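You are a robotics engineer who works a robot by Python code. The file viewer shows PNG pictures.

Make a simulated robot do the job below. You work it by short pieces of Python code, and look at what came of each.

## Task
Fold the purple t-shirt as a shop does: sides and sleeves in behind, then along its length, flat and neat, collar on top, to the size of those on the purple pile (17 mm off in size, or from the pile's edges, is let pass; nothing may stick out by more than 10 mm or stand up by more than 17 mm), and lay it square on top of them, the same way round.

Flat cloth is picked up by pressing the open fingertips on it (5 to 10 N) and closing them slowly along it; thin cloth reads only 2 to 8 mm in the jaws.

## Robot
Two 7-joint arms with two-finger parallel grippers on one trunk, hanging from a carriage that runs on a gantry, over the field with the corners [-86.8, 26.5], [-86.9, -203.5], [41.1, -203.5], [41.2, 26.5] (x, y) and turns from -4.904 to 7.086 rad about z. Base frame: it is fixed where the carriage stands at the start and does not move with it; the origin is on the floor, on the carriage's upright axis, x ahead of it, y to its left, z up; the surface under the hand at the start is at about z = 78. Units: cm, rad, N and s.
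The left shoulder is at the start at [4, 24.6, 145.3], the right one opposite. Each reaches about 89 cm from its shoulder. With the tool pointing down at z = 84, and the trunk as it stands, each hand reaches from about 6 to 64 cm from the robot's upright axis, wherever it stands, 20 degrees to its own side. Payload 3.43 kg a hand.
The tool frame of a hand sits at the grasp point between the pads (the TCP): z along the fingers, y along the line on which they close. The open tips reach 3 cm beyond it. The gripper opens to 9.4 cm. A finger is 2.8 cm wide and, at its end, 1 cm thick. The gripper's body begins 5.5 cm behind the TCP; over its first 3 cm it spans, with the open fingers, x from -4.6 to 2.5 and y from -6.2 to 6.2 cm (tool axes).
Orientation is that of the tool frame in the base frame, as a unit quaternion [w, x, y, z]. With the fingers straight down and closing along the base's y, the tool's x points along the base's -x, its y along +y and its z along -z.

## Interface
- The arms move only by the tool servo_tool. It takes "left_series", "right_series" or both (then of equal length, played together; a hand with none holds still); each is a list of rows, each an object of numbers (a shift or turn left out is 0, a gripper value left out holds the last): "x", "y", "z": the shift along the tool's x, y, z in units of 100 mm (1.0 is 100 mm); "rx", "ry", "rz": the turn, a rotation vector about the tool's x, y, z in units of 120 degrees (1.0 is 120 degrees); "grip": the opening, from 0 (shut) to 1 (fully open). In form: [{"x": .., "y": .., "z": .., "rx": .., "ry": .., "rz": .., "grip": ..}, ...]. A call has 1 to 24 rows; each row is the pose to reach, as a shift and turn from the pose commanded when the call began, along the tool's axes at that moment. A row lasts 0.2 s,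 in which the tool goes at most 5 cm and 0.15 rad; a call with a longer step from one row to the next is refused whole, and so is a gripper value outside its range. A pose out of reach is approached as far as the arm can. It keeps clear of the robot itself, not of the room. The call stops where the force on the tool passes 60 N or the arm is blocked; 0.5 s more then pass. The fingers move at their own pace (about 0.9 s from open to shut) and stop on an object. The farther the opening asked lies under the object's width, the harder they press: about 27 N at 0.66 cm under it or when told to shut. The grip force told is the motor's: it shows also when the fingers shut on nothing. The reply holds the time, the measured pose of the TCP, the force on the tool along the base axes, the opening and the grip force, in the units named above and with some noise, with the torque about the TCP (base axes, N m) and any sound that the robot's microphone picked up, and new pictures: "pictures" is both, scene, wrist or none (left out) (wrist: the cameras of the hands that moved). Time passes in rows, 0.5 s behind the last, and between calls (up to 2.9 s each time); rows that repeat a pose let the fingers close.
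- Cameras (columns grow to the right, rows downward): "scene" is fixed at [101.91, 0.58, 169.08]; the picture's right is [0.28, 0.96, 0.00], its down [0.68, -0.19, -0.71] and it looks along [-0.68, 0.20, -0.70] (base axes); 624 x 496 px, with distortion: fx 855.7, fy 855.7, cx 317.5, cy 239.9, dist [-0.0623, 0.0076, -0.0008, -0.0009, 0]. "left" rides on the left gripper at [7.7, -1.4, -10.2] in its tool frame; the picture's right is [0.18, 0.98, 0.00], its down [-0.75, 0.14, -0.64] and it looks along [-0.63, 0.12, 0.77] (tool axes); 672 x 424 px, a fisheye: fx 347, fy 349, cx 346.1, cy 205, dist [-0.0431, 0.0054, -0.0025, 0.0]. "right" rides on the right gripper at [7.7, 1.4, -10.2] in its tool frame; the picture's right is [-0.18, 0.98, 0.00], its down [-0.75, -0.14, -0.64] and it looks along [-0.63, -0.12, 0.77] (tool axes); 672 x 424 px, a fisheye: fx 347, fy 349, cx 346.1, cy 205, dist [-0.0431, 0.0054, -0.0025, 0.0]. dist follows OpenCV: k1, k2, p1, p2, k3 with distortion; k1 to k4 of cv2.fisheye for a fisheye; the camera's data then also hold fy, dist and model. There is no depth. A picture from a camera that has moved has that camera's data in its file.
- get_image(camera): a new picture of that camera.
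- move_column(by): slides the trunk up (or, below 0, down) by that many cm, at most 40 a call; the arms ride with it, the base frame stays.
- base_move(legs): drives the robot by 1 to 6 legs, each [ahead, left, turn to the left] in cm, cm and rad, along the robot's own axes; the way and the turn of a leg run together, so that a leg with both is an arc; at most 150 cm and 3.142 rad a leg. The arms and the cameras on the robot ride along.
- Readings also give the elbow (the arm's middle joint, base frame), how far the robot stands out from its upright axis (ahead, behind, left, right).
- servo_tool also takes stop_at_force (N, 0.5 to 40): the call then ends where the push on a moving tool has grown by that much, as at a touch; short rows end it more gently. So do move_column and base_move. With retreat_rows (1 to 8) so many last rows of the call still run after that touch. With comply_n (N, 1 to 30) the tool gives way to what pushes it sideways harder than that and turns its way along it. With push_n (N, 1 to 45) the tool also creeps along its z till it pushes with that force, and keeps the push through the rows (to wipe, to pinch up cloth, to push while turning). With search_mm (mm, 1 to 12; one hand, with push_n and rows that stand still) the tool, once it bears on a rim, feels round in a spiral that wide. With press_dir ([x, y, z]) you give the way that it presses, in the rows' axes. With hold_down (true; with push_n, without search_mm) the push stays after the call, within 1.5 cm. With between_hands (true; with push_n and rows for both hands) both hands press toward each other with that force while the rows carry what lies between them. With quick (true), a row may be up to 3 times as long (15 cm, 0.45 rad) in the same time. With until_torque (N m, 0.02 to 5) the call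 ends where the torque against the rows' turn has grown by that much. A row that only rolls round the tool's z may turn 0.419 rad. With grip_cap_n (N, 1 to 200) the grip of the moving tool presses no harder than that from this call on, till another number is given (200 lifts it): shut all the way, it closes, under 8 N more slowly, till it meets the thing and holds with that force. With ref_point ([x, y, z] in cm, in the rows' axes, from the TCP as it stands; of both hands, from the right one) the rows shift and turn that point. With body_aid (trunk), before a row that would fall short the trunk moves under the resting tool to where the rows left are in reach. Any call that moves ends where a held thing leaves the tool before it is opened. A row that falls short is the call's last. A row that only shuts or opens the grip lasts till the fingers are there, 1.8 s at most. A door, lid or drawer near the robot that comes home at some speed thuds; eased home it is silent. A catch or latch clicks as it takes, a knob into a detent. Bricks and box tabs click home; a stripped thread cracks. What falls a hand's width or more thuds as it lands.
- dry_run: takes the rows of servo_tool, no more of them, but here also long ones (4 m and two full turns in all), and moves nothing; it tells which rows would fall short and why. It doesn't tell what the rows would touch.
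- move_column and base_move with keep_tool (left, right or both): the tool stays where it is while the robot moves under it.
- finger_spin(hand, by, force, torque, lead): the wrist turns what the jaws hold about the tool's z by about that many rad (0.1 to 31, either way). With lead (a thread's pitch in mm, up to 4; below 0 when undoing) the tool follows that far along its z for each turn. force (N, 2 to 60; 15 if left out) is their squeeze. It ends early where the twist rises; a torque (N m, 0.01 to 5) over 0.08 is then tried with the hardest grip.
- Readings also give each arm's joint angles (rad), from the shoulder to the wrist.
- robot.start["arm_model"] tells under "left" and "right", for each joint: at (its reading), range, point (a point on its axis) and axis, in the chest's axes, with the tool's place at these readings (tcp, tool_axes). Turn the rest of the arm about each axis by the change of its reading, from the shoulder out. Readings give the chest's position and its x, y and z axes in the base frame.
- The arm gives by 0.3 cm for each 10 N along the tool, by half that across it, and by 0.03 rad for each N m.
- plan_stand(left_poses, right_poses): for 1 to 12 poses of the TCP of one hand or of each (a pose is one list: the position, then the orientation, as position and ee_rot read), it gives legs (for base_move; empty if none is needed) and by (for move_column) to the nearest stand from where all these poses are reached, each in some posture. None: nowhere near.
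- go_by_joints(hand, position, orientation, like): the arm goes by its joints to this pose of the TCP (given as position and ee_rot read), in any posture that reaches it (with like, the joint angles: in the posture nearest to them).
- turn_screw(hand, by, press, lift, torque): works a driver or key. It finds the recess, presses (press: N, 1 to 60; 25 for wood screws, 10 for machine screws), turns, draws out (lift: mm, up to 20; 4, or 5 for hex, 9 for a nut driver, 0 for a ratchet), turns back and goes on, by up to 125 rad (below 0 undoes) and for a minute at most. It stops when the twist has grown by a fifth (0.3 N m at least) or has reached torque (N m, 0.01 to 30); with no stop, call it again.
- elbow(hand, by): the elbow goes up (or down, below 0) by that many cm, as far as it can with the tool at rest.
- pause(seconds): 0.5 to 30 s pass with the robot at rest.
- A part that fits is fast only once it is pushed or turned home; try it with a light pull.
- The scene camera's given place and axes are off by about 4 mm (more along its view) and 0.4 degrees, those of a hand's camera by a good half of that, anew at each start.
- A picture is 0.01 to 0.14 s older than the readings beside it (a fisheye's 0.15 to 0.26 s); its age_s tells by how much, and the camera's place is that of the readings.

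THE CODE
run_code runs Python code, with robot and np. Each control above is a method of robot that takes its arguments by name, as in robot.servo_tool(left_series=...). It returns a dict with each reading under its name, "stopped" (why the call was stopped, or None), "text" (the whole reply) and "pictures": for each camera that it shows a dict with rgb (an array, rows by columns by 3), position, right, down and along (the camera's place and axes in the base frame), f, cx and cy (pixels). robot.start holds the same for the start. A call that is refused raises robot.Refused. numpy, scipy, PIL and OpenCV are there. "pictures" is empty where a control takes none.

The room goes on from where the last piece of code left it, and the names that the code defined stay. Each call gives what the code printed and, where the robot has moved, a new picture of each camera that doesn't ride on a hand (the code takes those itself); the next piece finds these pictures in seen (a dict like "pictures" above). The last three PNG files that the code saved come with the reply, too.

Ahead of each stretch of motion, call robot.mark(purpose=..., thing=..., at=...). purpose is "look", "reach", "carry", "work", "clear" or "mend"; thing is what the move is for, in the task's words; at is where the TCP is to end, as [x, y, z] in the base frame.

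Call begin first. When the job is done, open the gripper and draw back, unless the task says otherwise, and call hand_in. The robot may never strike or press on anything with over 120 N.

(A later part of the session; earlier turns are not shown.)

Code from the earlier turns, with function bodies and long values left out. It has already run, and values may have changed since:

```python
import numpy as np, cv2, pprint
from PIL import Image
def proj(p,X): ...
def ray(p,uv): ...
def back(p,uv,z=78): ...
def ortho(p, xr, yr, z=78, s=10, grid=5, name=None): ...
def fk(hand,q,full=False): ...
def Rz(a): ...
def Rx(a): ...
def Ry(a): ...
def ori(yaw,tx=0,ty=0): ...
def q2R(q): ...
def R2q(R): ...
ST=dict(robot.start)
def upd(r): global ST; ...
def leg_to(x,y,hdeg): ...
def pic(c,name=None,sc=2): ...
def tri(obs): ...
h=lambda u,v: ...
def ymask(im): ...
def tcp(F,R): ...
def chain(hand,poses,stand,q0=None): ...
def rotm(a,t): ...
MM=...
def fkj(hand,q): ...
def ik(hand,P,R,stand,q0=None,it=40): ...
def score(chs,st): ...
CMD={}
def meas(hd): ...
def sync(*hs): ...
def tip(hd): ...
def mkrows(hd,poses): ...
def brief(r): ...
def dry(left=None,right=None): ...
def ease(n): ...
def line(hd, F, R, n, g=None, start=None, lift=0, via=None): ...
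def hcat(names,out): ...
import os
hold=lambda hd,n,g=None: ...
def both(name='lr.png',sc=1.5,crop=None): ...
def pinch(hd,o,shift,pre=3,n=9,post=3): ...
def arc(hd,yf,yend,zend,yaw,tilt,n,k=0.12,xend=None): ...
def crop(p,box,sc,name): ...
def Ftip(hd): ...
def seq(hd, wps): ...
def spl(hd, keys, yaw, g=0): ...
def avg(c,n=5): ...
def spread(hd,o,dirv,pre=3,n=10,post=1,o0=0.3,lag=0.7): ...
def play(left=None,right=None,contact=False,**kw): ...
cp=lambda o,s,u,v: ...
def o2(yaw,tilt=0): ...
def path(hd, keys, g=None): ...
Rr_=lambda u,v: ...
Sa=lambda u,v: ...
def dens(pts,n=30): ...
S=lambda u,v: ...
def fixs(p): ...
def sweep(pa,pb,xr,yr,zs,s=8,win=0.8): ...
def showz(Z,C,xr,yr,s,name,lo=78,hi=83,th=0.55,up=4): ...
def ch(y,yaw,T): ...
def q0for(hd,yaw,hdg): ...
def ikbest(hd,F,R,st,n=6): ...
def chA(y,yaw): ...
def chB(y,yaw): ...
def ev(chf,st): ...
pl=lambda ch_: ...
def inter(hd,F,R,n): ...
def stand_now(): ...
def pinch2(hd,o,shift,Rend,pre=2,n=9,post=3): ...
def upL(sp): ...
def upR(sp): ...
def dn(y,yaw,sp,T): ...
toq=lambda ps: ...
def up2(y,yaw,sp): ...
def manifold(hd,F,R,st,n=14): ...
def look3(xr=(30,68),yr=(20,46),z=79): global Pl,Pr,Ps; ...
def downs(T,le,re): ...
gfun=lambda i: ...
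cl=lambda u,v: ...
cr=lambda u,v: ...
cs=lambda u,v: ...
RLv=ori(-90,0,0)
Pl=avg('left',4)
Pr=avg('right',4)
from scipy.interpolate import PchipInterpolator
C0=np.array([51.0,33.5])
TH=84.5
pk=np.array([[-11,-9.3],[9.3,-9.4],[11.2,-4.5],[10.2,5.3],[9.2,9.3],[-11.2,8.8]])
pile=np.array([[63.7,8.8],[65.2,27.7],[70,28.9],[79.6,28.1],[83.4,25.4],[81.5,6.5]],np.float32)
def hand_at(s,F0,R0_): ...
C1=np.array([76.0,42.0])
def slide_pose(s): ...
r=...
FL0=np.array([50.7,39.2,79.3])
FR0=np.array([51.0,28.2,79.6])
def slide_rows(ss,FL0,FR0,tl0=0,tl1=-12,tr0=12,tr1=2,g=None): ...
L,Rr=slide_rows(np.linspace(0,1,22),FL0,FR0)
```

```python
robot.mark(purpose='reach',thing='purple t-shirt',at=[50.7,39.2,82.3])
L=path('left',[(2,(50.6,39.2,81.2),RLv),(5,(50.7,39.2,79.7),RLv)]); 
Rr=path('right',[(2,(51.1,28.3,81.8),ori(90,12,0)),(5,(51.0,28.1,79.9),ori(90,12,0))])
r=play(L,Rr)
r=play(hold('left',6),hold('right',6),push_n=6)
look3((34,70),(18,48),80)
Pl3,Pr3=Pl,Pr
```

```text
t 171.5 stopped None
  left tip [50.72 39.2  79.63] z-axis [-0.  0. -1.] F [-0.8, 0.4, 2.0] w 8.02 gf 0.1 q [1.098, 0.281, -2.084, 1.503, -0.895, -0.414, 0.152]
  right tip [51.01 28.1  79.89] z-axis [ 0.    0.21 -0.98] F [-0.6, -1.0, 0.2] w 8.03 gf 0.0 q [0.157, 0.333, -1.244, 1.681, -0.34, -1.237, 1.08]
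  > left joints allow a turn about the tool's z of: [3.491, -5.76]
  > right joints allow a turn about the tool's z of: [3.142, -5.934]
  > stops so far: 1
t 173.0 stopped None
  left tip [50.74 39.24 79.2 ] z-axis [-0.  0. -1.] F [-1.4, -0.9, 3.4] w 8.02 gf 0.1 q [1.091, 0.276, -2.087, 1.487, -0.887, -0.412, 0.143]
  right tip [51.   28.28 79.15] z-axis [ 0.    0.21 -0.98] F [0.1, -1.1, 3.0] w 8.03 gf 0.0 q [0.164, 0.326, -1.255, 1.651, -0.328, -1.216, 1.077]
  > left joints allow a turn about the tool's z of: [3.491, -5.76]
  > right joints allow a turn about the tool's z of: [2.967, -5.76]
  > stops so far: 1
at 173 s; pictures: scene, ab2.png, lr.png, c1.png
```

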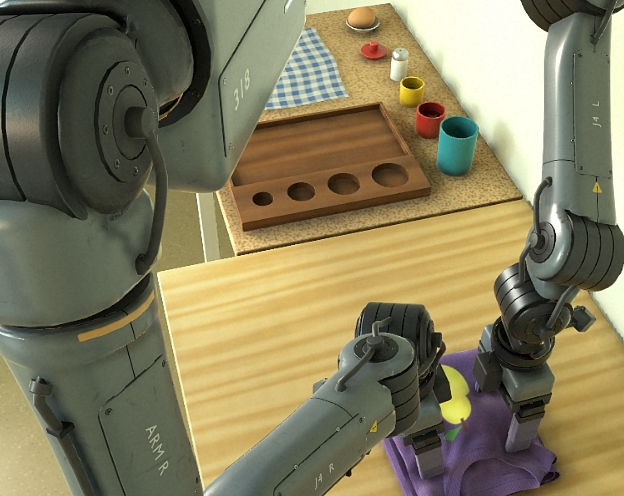

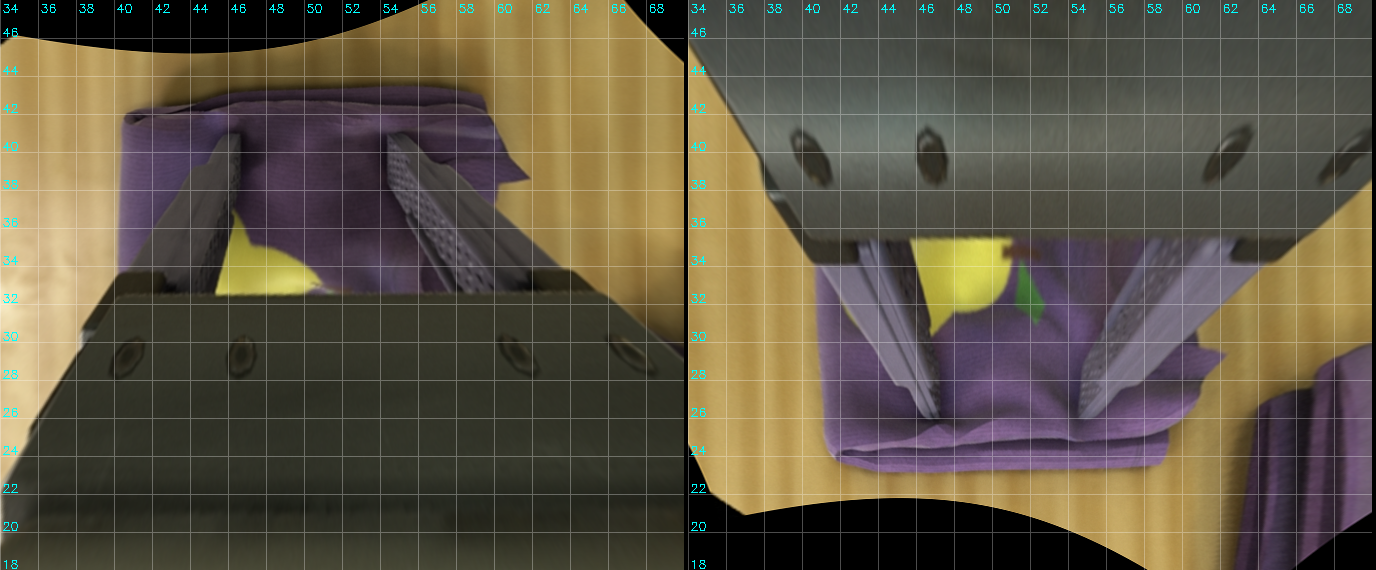

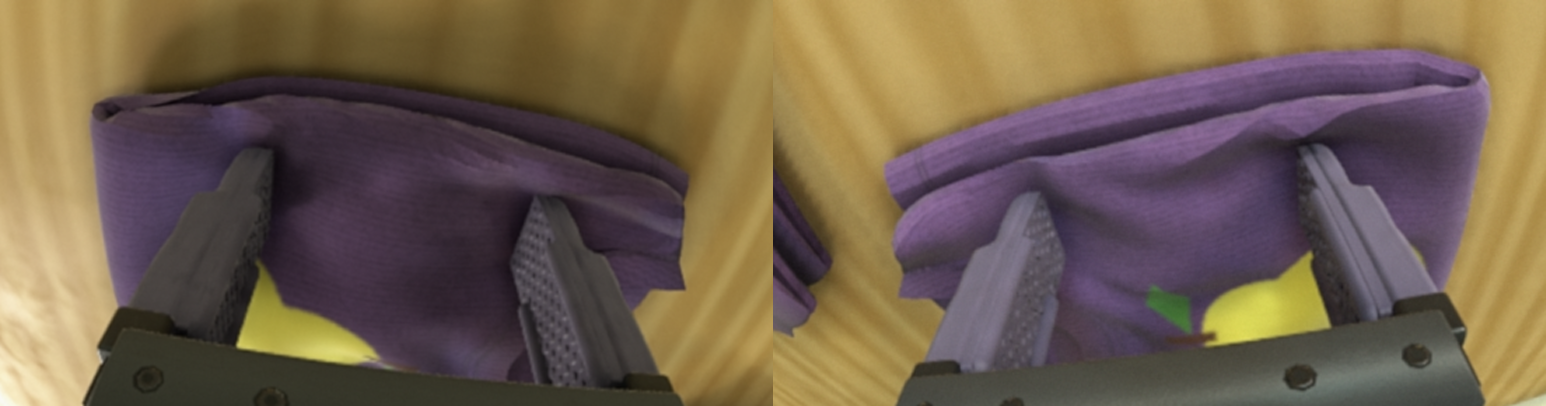

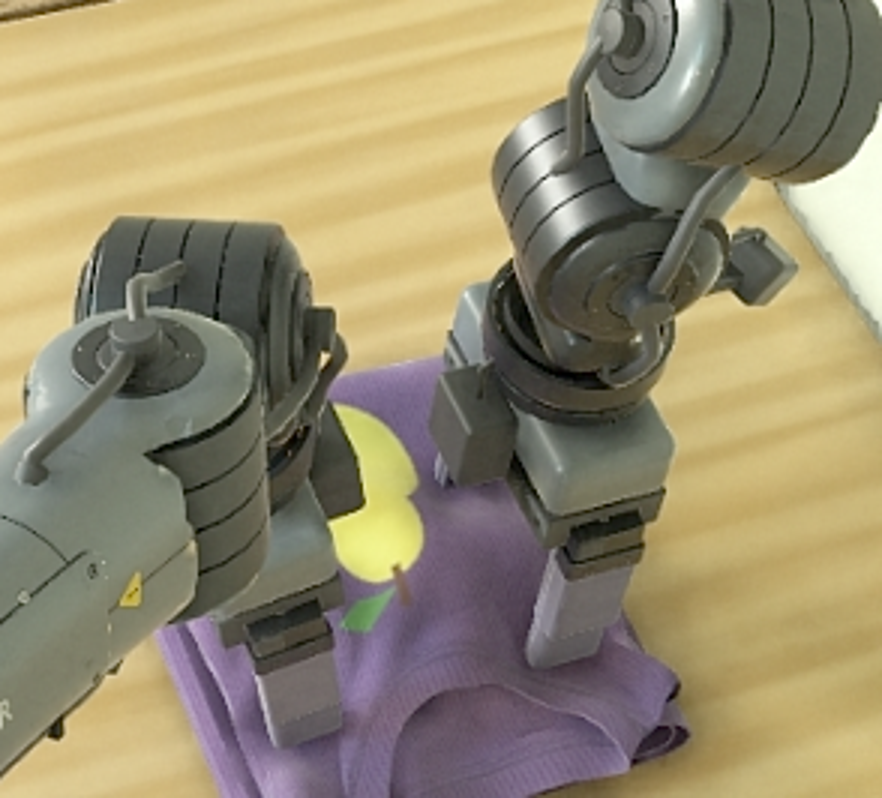

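```python
ftip=lambda hd:CMD[hd][0]+3*CMD[hd][1][:,2]
FL0=ftip('left'); FR0=ftip('right'); print(FL0,FR0)
robot.mark(purpose='carry',thing='purple t-shirt',at=[70.3,42.3,82.2])
print(ease(10))
L,Rr=slide_rows(0.3*np.minimum(ease(10),1),FL0,FR0)
r=play(L,Rr,contact=True); print(r['left_elbow'])
Pl=avg('left',2); Pr=avg('right',2)
ims=[np.hstack([cv2.resize(p['rgb'][:290,60:612],None,fx=1.4,fy=1.4,interpolation=cv2.INTER_CUBIC) for p in pp]) for pp in((Pl3,Pr3),(Pl,Pr))]
Image.fromarray(np.vstack(ims)).save('lr.png')
```

```text
[50.74 39.24 79.02] [51.   28.32 78.97]
[0.06 0.15 0.25 0.37 0.5  0.63 0.75 0.85 0.94 1.  ]
t 175.5 stopped None
  left tip [50.84 44.04 79.25] z-axis [ 0.04 -0.05 -1.  ] F [-0.5, -0.7, 3.6] w 8.02 gf 0.0 q [1.023, 0.384, -1.904, 1.384, -0.904, -0.342, 0.485]
  right tip [57.15 35.1  79.07] z-axis [-0.09  0.13 -0.99] F [-2.7, -1.1, 4.3] w 8.03 gf 0.1 q [0.307, 0.239, -0.99, 1.417, -0.897, -1.035, 0.733]
  > left joints allow a turn about the tool's z of: [3.84, -5.411]
  > right joints allow a turn about the tool's z of: [3.316, -5.061]
  > stops so far: 1
[26.5, 49.8, 125.0]
at 176 s; pictures: scene, lr.png
```

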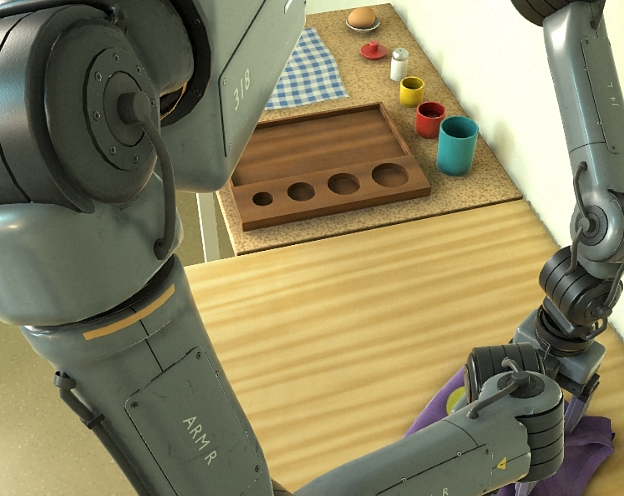

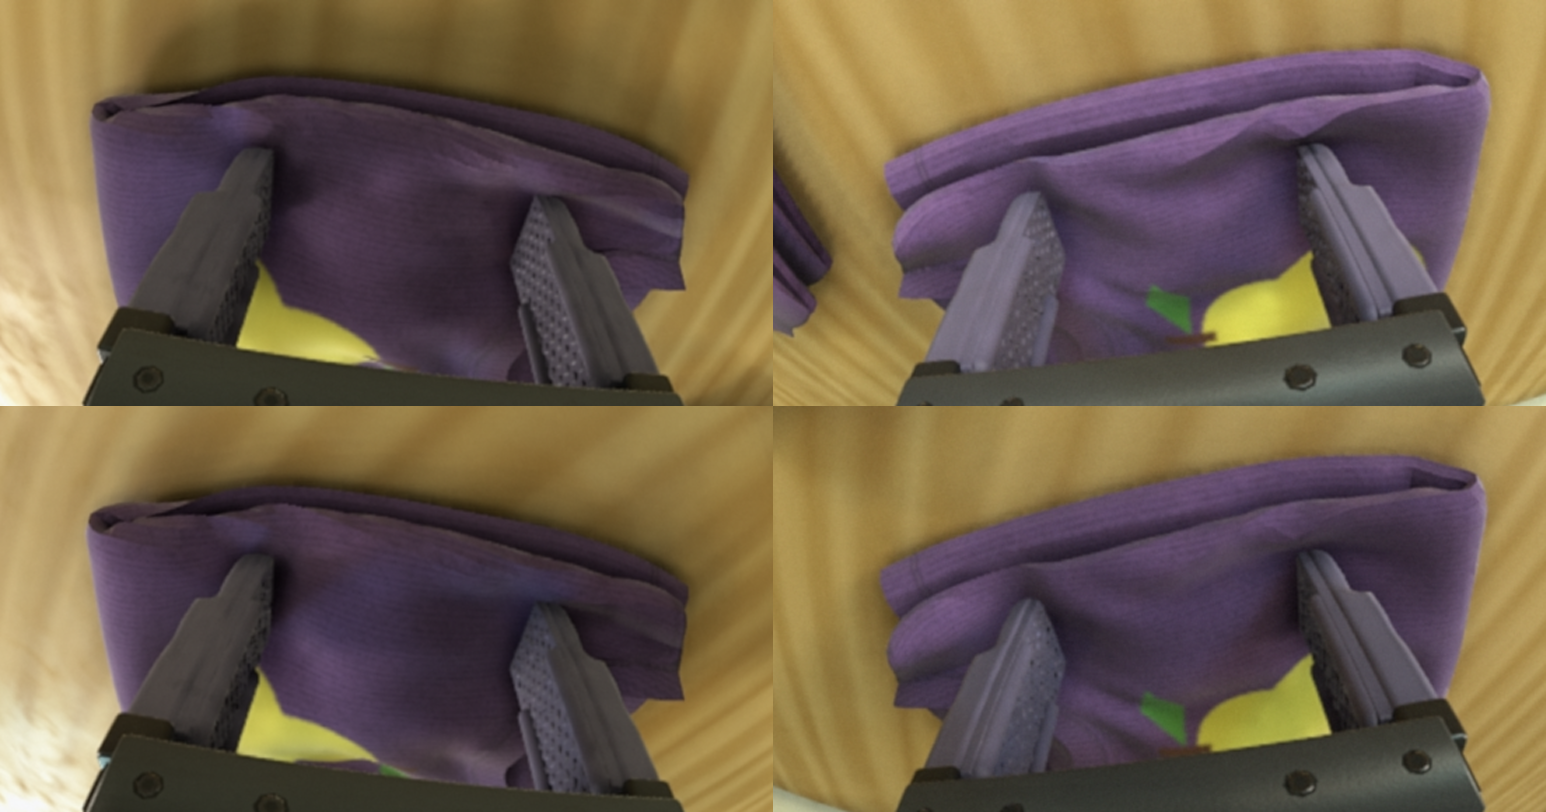

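```python
L,Rr=slide_rows(0.3+0.7*np.minimum(ease(20),1),FL0,FR0)
r=play(L,Rr,contact=True); print(r['left_elbow'],r['right_elbow'])
Pl=avg('left',2); Pr=avg('right',2)
ortho(Pl,(60,92),(22,56),z=80,s=19,grid=2,name='a.png'); ortho(Pr,(60,92),(22,56),z=80,s=19,grid=2,name='b.png'); hcat(['a.png','b.png'],'ab2.png'); os.remove('a.png'); os.remove('b.png')
ims=[np.hstack([cv2.resize(p['rgb'][:290,60:612],None,fx=1.4,fy=1.4,interpolation=cv2.INTER_CUBIC) for p in pp]) for pp in((Pl3,Pr3),(Pl,Pr))]
Image.fromarray(np.vstack(ims)).save('lr.png')
```

```text
t 180.0 stopped None
  left tip [70.23 42.29 79.5 ] z-axis [ 0.2  -0.02 -0.98] F [-0.3, -0.4, 0.6] w 8.02 gf 0.0 q [0.899, -0.045, -1.63, 0.812, -0.855, -0.365, 1.101]
  right tip [81.07 41.72 78.92] z-axis [-0.04  0.   -1.  ] F [-1.6, -0.2, 3.0] w 8.03 gf 0.1 q [0.801, 0.258, -1.133, 0.737, -1.08, -0.559, -0.269]
  > left joints allow a turn about the tool's z of: [4.887, -3.142]
  > right joints allow a turn about the tool's z of: [5.585, -3.665]
  > stops so far: 1
[38.7, 41.6, 121.7] [81.7, 15.3, 120.5]
at 180 s; pictures: scene, ab2.png, lr.png
```

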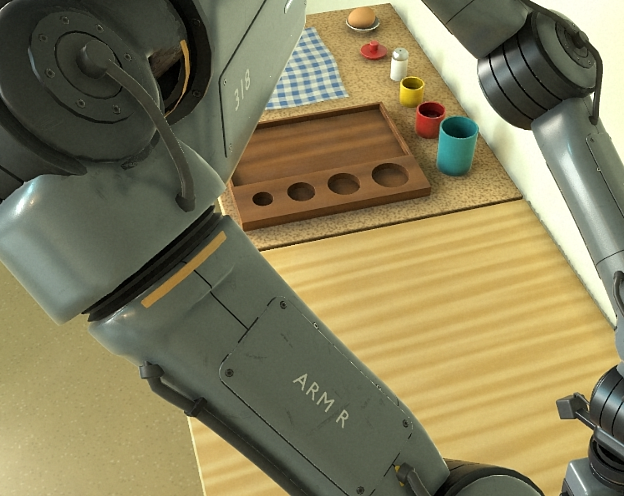

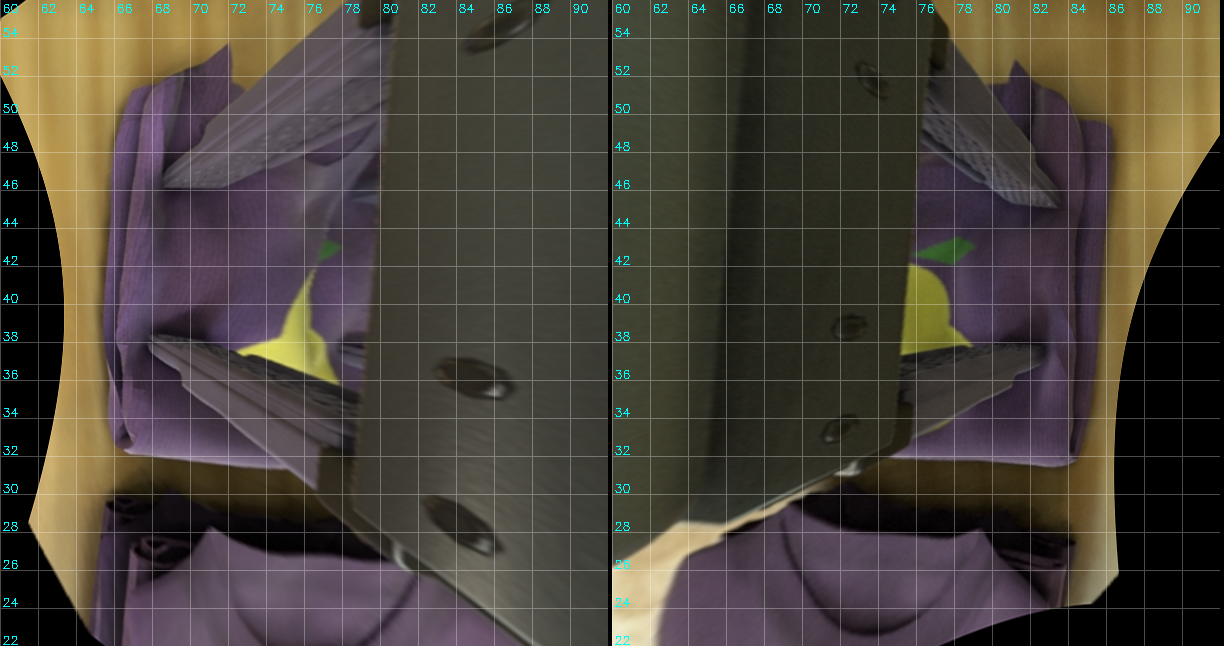

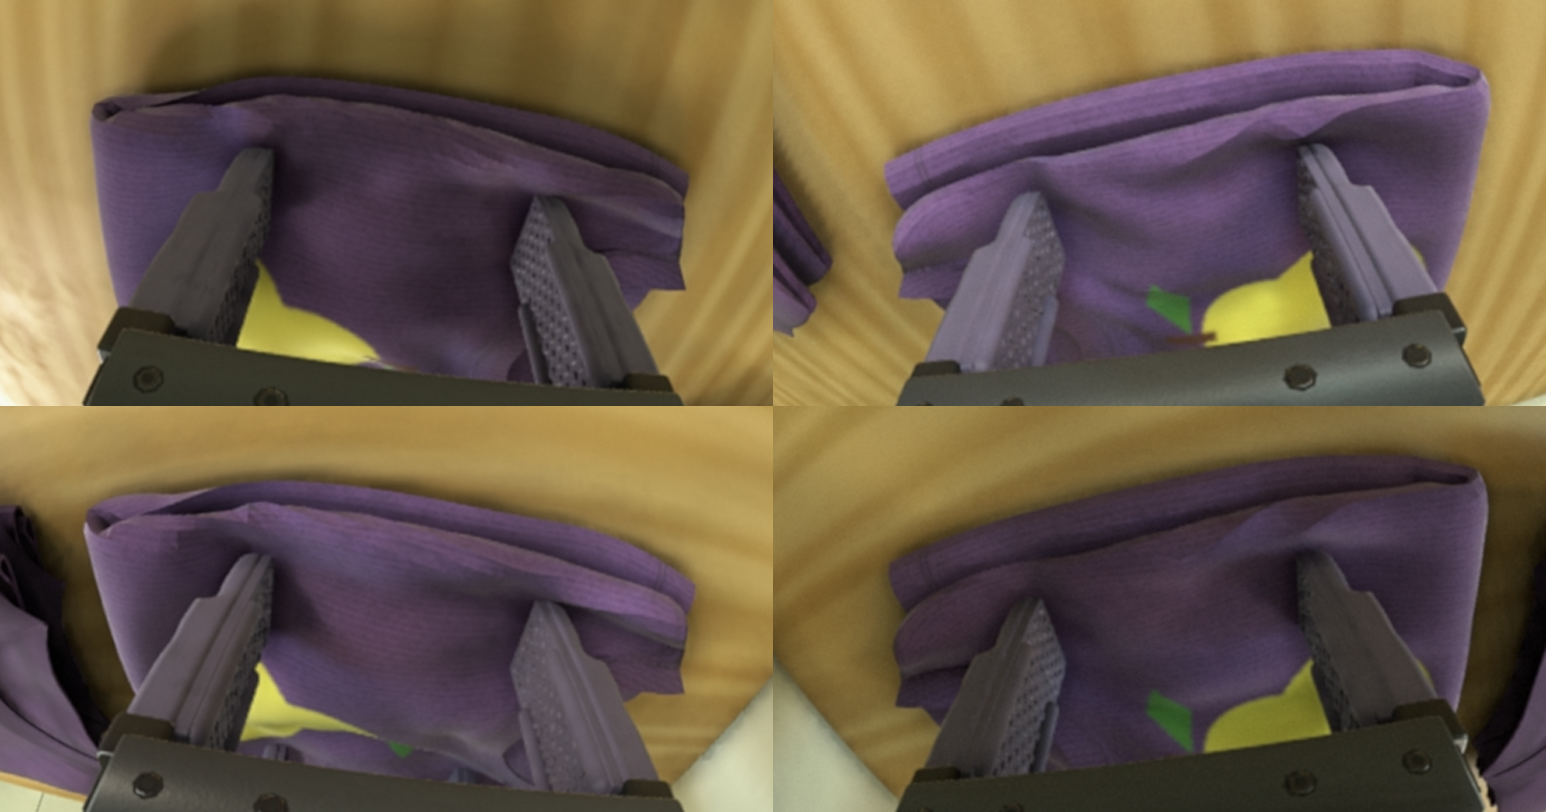

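```python
U=Rz(TH)@np.array([1,0,0.]); V=Rz(TH)@np.array([0,1,0.])   # U toward the collar, V toward the left hand
op=lambda hd,lean,tilt=0: Rz(TH)@ori(-90 if hd=='left' else 90,-lean if hd=='left' else lean,-tilt)  # tilt>0: fingers point toward the collar
Fl,Fr=ftip('left'),ftip('right'); Rl,Rr_=CMD['left'][1],CMD['right'][1]
robot.mark(purpose='carry',thing='purple t-shirt',at=list(tcp(Fl+1.2*U,Rl)))
r=play(line('left',Fl+1.2*U,Rl,3),line('right',Fr+1.2*U,Rr_,3),contact=True)
Fl,Fr=ftip('left'),ftip('right')
robot.mark(purpose='reach',thing='purple t-shirt',at=[69.4,33.8,82.0])
L=path('left',[(3,Fl+[0,0,3.2],Rl),(7,(69.3,40.0,86.5),op('left',6,3))]); Rr=path('right',[(3,Fr+[0,0,3.2],Rr_),(7,(81.6,38.8,86.5),op('right',2,3))])
dry(L,Rr)
r=play(L,Rr)
Pl4=avg('left',4); Pr4=avg('right',4); Pl,Pr=Pl4,Pr4
def look2(xr=(60,92),yr=(22,58),z=79,s=19):
    ortho(Pl,xr,yr,z=z,s=s,grid=2,name='a.png'); ortho(Pr,xr,yr,z=z,s=s,grid=2,name='b.png'); hcat(['a.png','b.png'],'ab2.png'); os.remove('a.png'); os.remove('b.png')
    Image.fromarray(np.hstack([cv2.resize(p['rgb'][:300,40:632],None,fx=1.35,fy=1.35,interpolation=cv2.INTER_CUBIC) for p in(Pl,Pr)])).save('lr.png')
look2(z=78.5)
print(Pl['position'],Pr['position'])
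```

```text
t 181.0 stopped None
  left tip [70.37 43.46 79.5 ] z-axis [ 0.2  -0.02 -0.98] F [-0.2, -2.1, 1.9] w 8.02 gf 0.1 q [0.908, -0.058, -1.625, 0.763, -0.855, -0.337, 1.075]
  right tip [81.33 42.73 78.88] z-axis [-0.04 -0.   -1.  ] F [-2.0, -1.2, 3.9] w 8.02 gf 0.1 q [0.829, 0.209, -1.136, 0.639, -1.066, -0.541, -0.307]
  > left joints allow a turn about the tool's z of: [4.887, -3.142]
  > right joints allow a turn about the tool's z of: [5.585, -3.665]
  > stops so far: 1
every row is in reach
t 182.8 stopped None
  left tip [69.2  40.02 86.69] z-axis [ 0.11  0.04 -0.99] F [1.5, -1.3, 0.5] w 8.03 gf 0.1 q [0.967, -0.009, -1.552, 1.094, -1.148, -0.574, 1.375]
  right tip [81.61 38.83 86.45] z-axis [-0.03  0.05 -1.  ] F [0.1, 0.4, 0.5] w 8.03 gf 0.1 q [0.747, 0.489, -1.031, 1.234, -1.295, -0.644, 0.003]
  > left joints allow a turn about the tool's z of: [5.061, -3.142]
  > right joints allow a turn about the tool's z of: [5.76, -3.665]
  > stops so far: 1
[59.88 38.77 98.93] [89.57 35.99 99.31]
at 183 s; pictures: scene, ab2.png, lr.png
```

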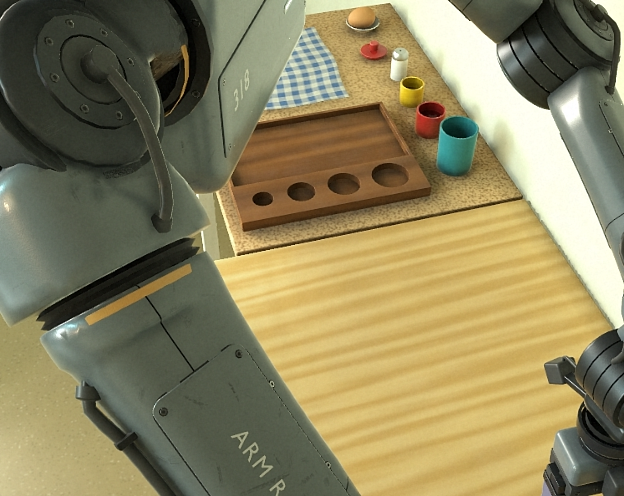

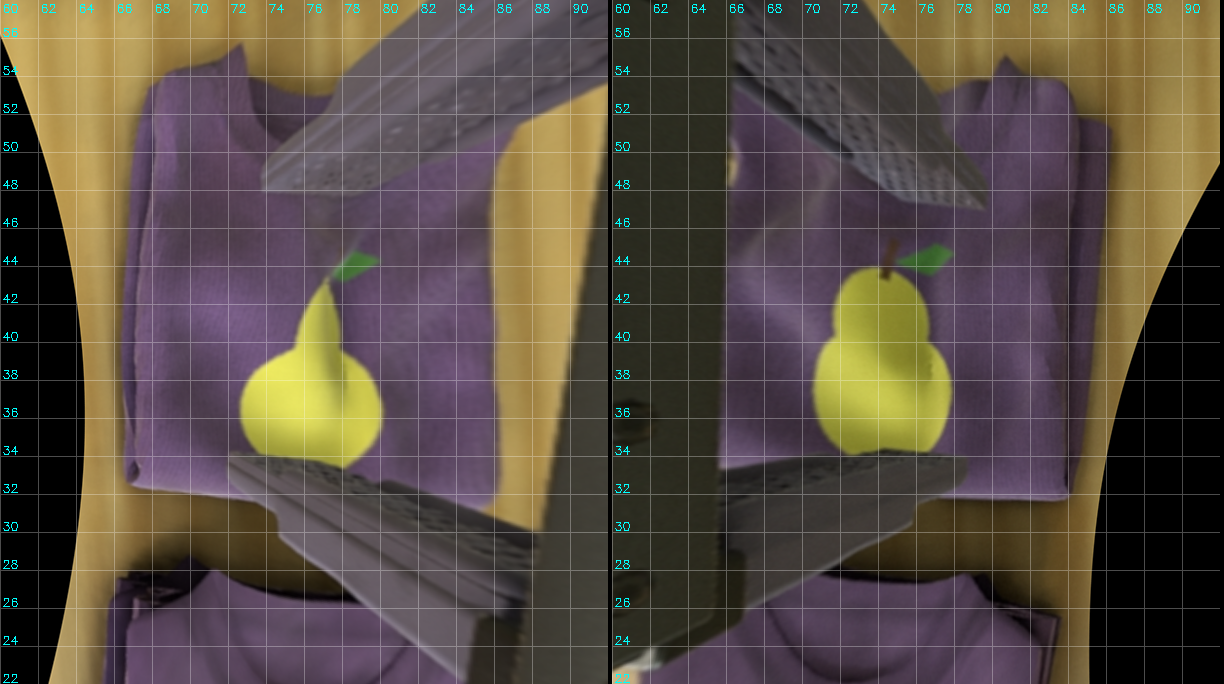

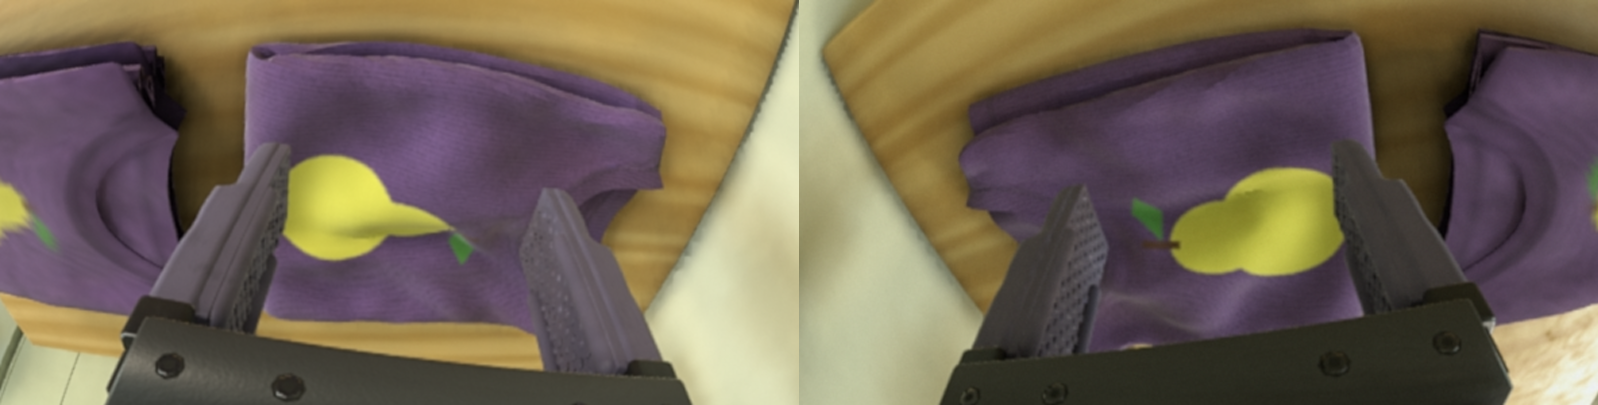

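```python
O=np.array([73.7,17.6,0.])
def orthoUV(p,ur,vr,z,s=24,name=None,gam=0.7,step=1):
    # rows: +u up (toward collar), columns: w = -V (toward +x), about the pile's centre
    ws=np.arange(vr[0],vr[1],1/s); us=np.arange(ur[1],ur[0],-1/s); W,UU=np.meshgrid(ws,us)
    X=O+UU[...,None]*U-W[...,None]*V+np.array([0,0,z])
    Q=proj(p,X).astype(np.float32); im=cv2.remap(p['rgb'],Q[...,0],Q[...,1],cv2.INTER_CUBIC)
    im=np.clip((im/255.)**gam*255,0,255).astype(np.uint8); ov=im.copy()
    for w in np.arange(np.ceil(vr[0]),vr[1],step): c=int(round((w-vr[0])*s)); cv2.line(ov,(c,0),(c,im.shape[0]),(255,255,255),1)
    for u in np.arange(np.ceil(ur[0]/2)*2,ur[1],2): c=int(round((ur[1]-u)*s)); cv2.line(ov,(0,c),(im.shape[1],c),(255,255,255),1)
    im=cv2.addWeighted(ov,.22,im,.78,0)
    for w in np.arange(np.ceil(vr[0]),vr[1],step): cv2.putText(im,f'{w:g}',(int((w-vr[0])*s)-6,12),0,.38,(0,255,255),1)
    for u in np.arange(np.ceil(ur[0]/2)*2,ur[1],2): cv2.putText(im,f'{u:g}',(2,int((ur[1]-u)*s)-2),0,.38,(0,255,255),1)
    if name: Image.fromarray(im).save(name)
    return im
def toUW(X): d=np.array(X,float)-O; return np.array([d@U,-d@V,X[2]])
def fromUW(u,w,z): return O+u*U-w*V+np.array([0,0,z])
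Image.fromarray(np.hstack([orthoUV(Pl,(2,40),(-12,-4),78.4,26),orthoUV(Pr,(2,40),(4,12),78.4,26),orthoUV(Pl,(2,40),(-12,-4),80.8,26),orthoUV(Pr,(2,40),(4,12),80.8,26)])).save('a.png')
crop(Pl,(60,10,300,150),6,'b.png'); crop(Pr,(400,0,640,140),6,'c.png')
```

```text
at 183 s; pictures: a.png, b.png, c.png
```

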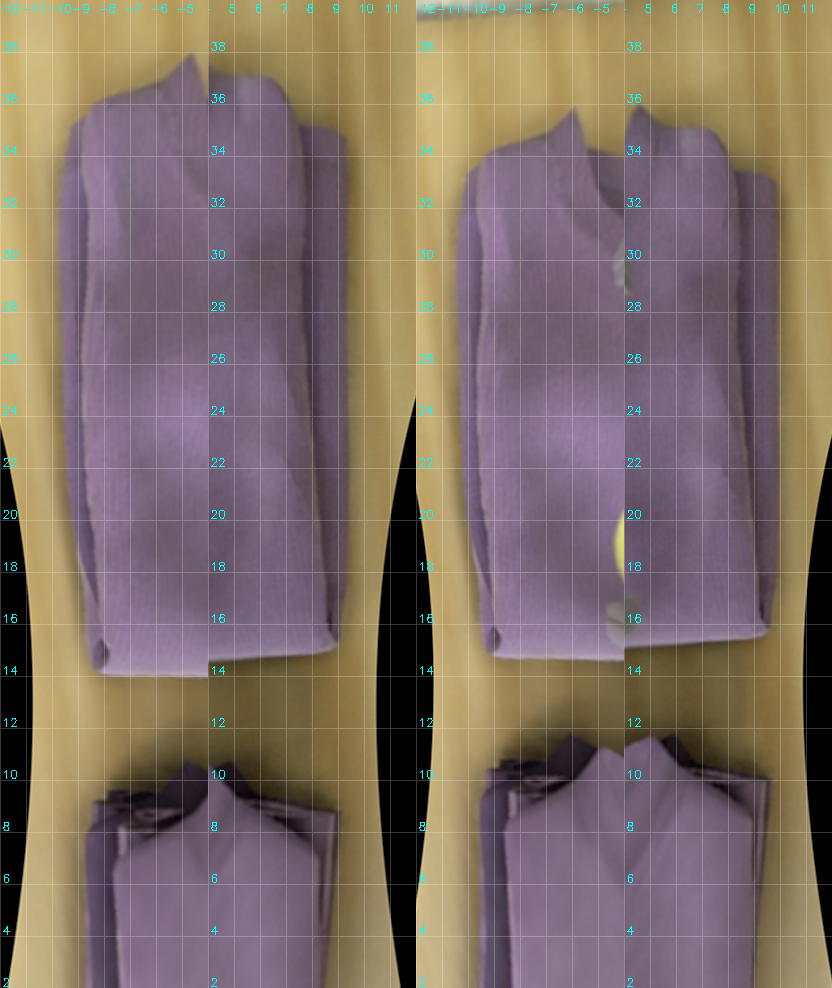

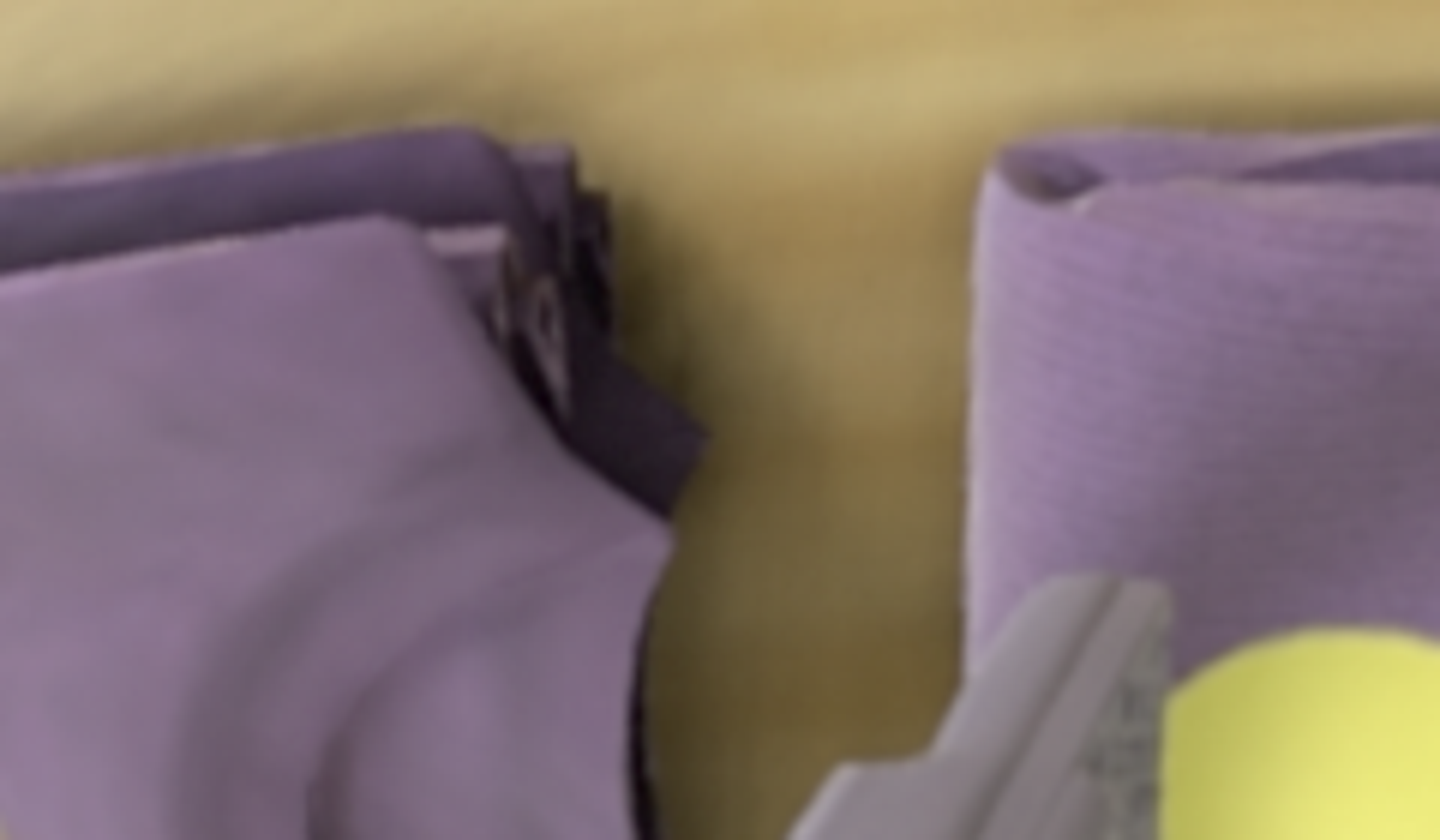

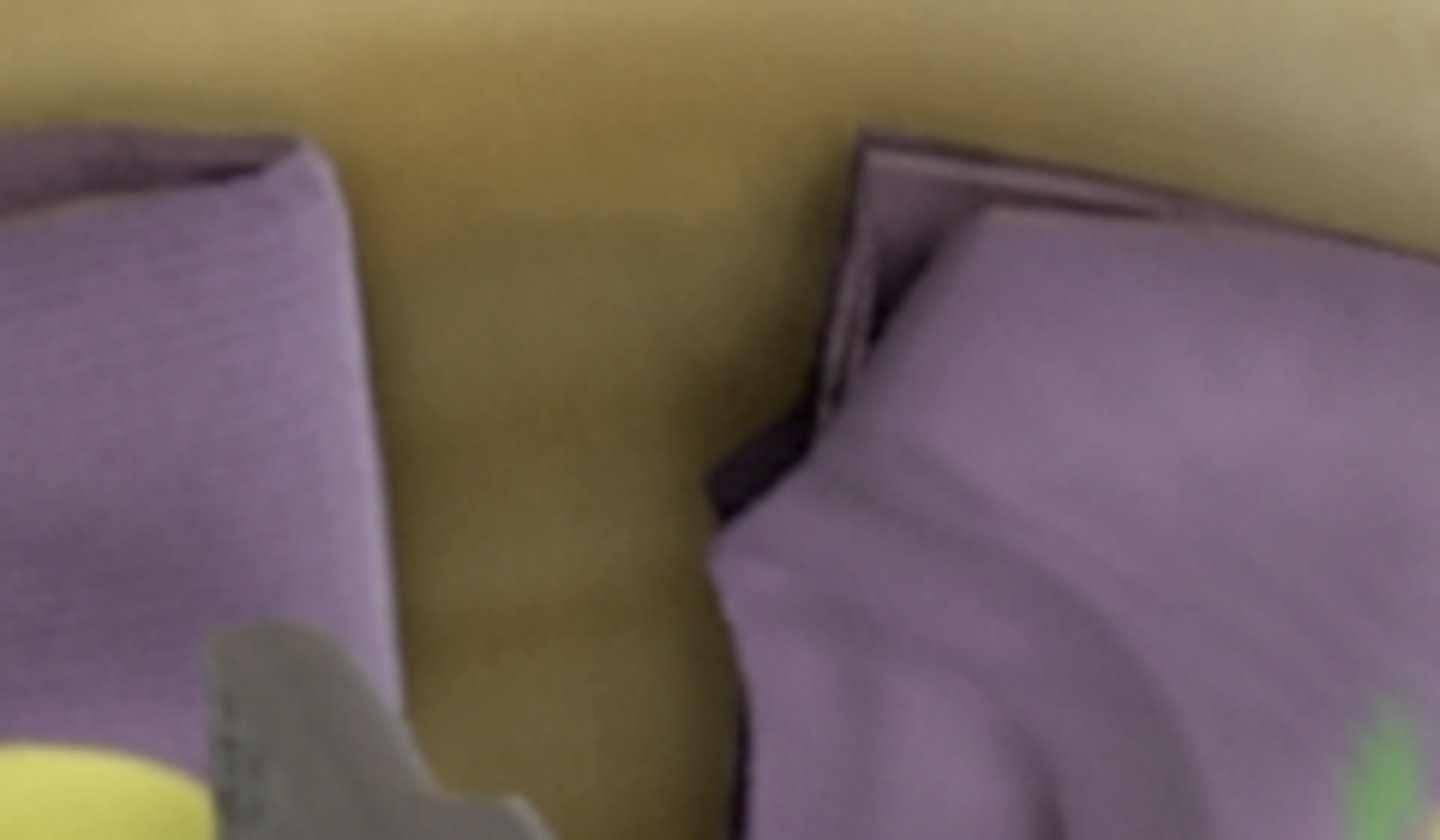

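```python
GL=fromUW(15.8,-6.2,78.7); GR=fromUW(16.4,6.3,78.7); RgL=op('left',5,10); RgR=op('right',3,10)
print(GL,GR)
up=lambda F,R,d:F-R[:,2]*d
L=path('left',[(4,up(GL,RgL,5.5)+0.8*U,RgL),(7,up(GL,RgL,2.6),RgL)],4.0); Rr=path('right',[(4,up(GR,RgR,5.5)+0.8*U,RgR),(7,up(GR,RgR,2.6),RgR)],4.0)
mk=lambda F,R:(tcp(F,R),R,None)
La=L+[mk(GL,RgL)]+[mk(fromUW(u,-5.8,z),op('left',5,t)) for u,z,t in((14,84.5,25),(5,85,30),(-3,85,30),(-9.5,83,30))]
Ra=Rr+[mk(GR,RgR)]+[mk(fromUW(u,6.7,z),op('right',3,t)) for u,z,t in((14,84.5,25),(5,85,30),(-3,85,30),(-9.5,83,30))]
dry(La,Ra)
```

```text
[69.04 33.92 78.7 ] [81.54 33.32 78.7 ]
left hand would fall short: row 11, 12 (row 11: the arm would meet the robot's body; short by 6.0 cm and 0.0 rad; no clear posture reaches the last pose from here; it does with the tool turned by [-0.384, -0.279, -0.209] rad about the base axes; with body_aid the robot looks for a place from which the rows are in reach)
at 183 s; pictures: scene
```

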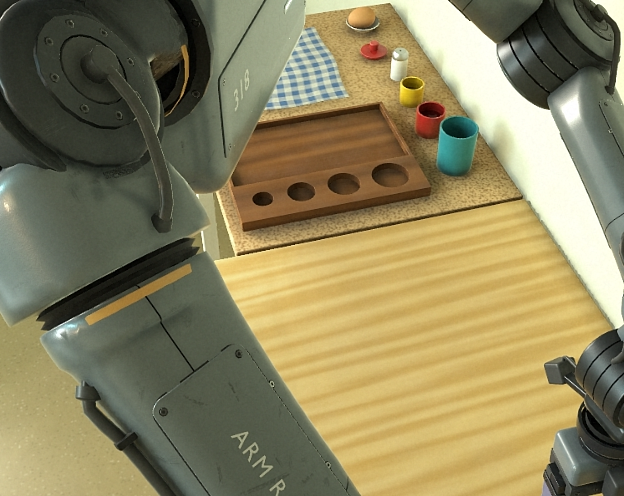

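```python
robot.mark(purpose='reach',thing='purple t-shirt',at=list(tcp(GL,RgL)))
r=play(L,Rr)
Pl=avg('left',3); Pr=avg('right',3); Pl5,Pr5=Pl,Pr
Image.fromarray(np.hstack([orthoUV(Pl,(6,26),(-12,2),79,36),orthoUV(Pr,(6,26),(-2,12),79,36)])).save('a.png')
Image.fromarray(np.hstack([cv2.resize(p['rgb'][:300,120:560],None,fx=1.8,fy=1.8,interpolation=cv2.INTER_CUBIC) for p in(Pl,Pr)])).save('lr.png')
```

```text
t 184.7 stopped None
  left tip [68.82 33.51 81.26] z-axis [ 0.1   0.16 -0.98] F [0.8, -0.3, 0.3] w 4.03 gf 0.0 q [0.857, -0.122, -1.705, 1.045, -1.018, -0.745, 1.442]
  right tip [81.64 32.84 81.23] z-axis [-0.03  0.18 -0.98] F [0.2, -0.2, -1.4] w 4.03 gf 0.0 q [0.525, 0.682, -1.054, 1.447, -0.944, -0.628, -0.162]
  > left joints allow a turn about the tool's z of: [5.061, -3.316]
  > right joints allow a turn about the tool's z of: [5.411, -3.665]
  > stops so far: 1
at 185 s; pictures: scene, a.png, lr.png
```

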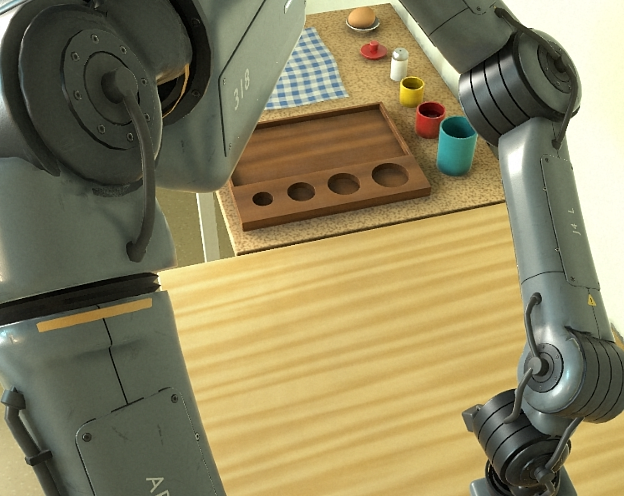

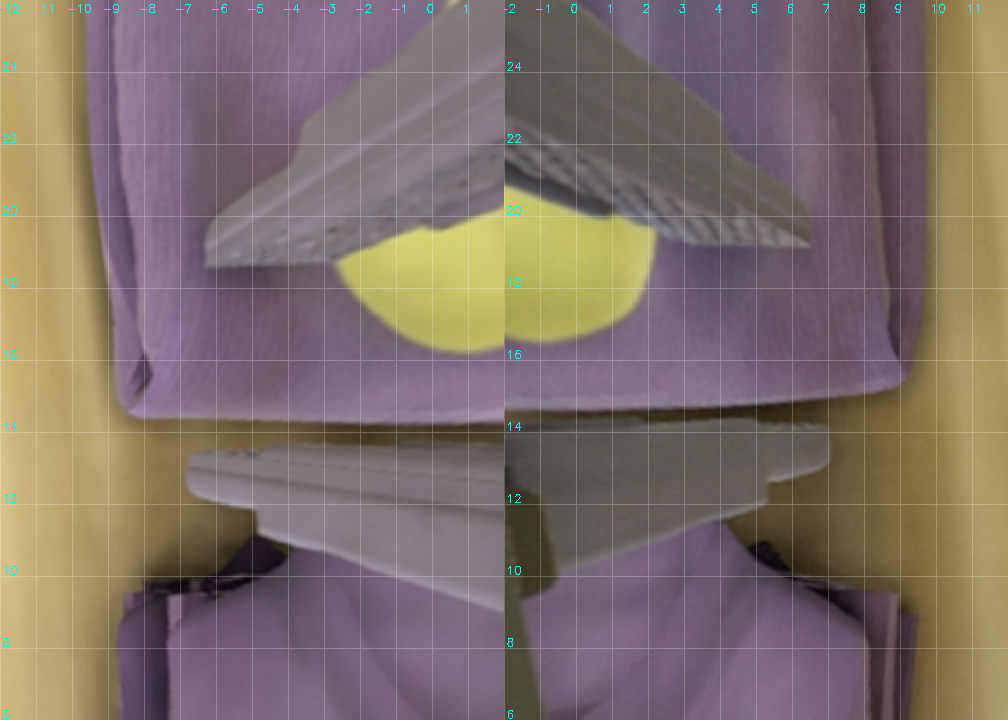

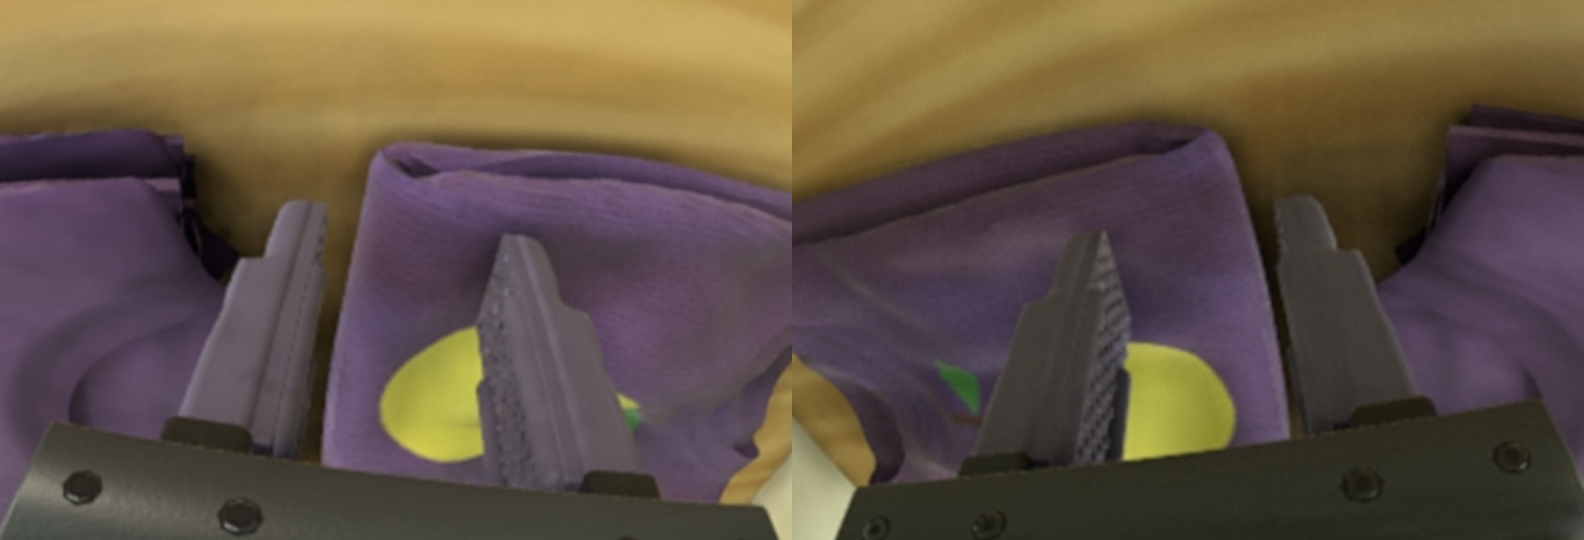

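```python
r=play(line('left',up(GL,RgL,0.25),RgL,4,4.0),line('right',up(GR,RgR,0.25),RgR,4,4.0),contact=True)
Pa=avg('left',2); Pb=avg('right',2)
r=play(pinch('left',4.0,1.5*U,pre=3,n=10,post=3),pinch('right',4.0,1.5*U,pre=3,n=10,post=3),push_n=5,grip_cap_n=12)
Pl=avg('left',3); Pr=avg('right',3)
def two(pp,box=(120,0,560,300),sc=1.8): return np.hstack([cv2.resize(np.clip((p['rgb'][box[1]:box[3],box[0]:box[2]]/255.)**0.75*255,0,255).astype(np.uint8),None,fx=sc,fy=sc,interpolation=cv2.INTER_CUBIC) for p in pp])
Image.fromarray(np.vstack([two((Pa,Pb)),two((Pl,Pr))])).save('lr.png')
```

```text
t 186.3 stopped None
  left tip [69.11 33.92 79.13] z-axis [ 0.1   0.16 -0.98] F [0.6, 1.2, 9.2] w 3.97 gf 0.0 q [0.834, -0.147, -1.731, 0.955, -0.934, -0.709, 1.372]
  right tip [81.59 33.37 78.99] z-axis [-0.03  0.18 -0.98] F [-0.9, -0.4, 1.2] w 4.03 gf 0.0 q [0.52, 0.644, -1.073, 1.36, -0.878, -0.602, -0.22]
  > left joints allow a turn about the tool's z of: [5.061, -3.316]
  > right joints allow a turn about the tool's z of: [5.236, -3.665]
  > stops so far: 1
t 191.0 stopped None
  left tip [69.31 35.35 78.96] z-axis [ 0.1   0.17 -0.98] F [1.8, -0.7, 4.8] w 0.91 gf 10.6 q [0.843, -0.145, -1.731, 0.925, -0.916, -0.695, 1.34]
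  right tip [81.67 34.93 78.87] z-axis [-0.04  0.18 -0.98] F [-1.1, -0.6, 6.7] w 1.04 gf 10.7 q [0.55, 0.602, -1.072, 1.297, -0.888, -0.592, -0.234]
  > left joints allow a turn about the tool's z of: [2.443, -3.142]
  > right joints allow a turn about the tool's z of: [5.236, -3.665]
  > stops so far: 1
at 191 s; pictures: scene, lr.png
```

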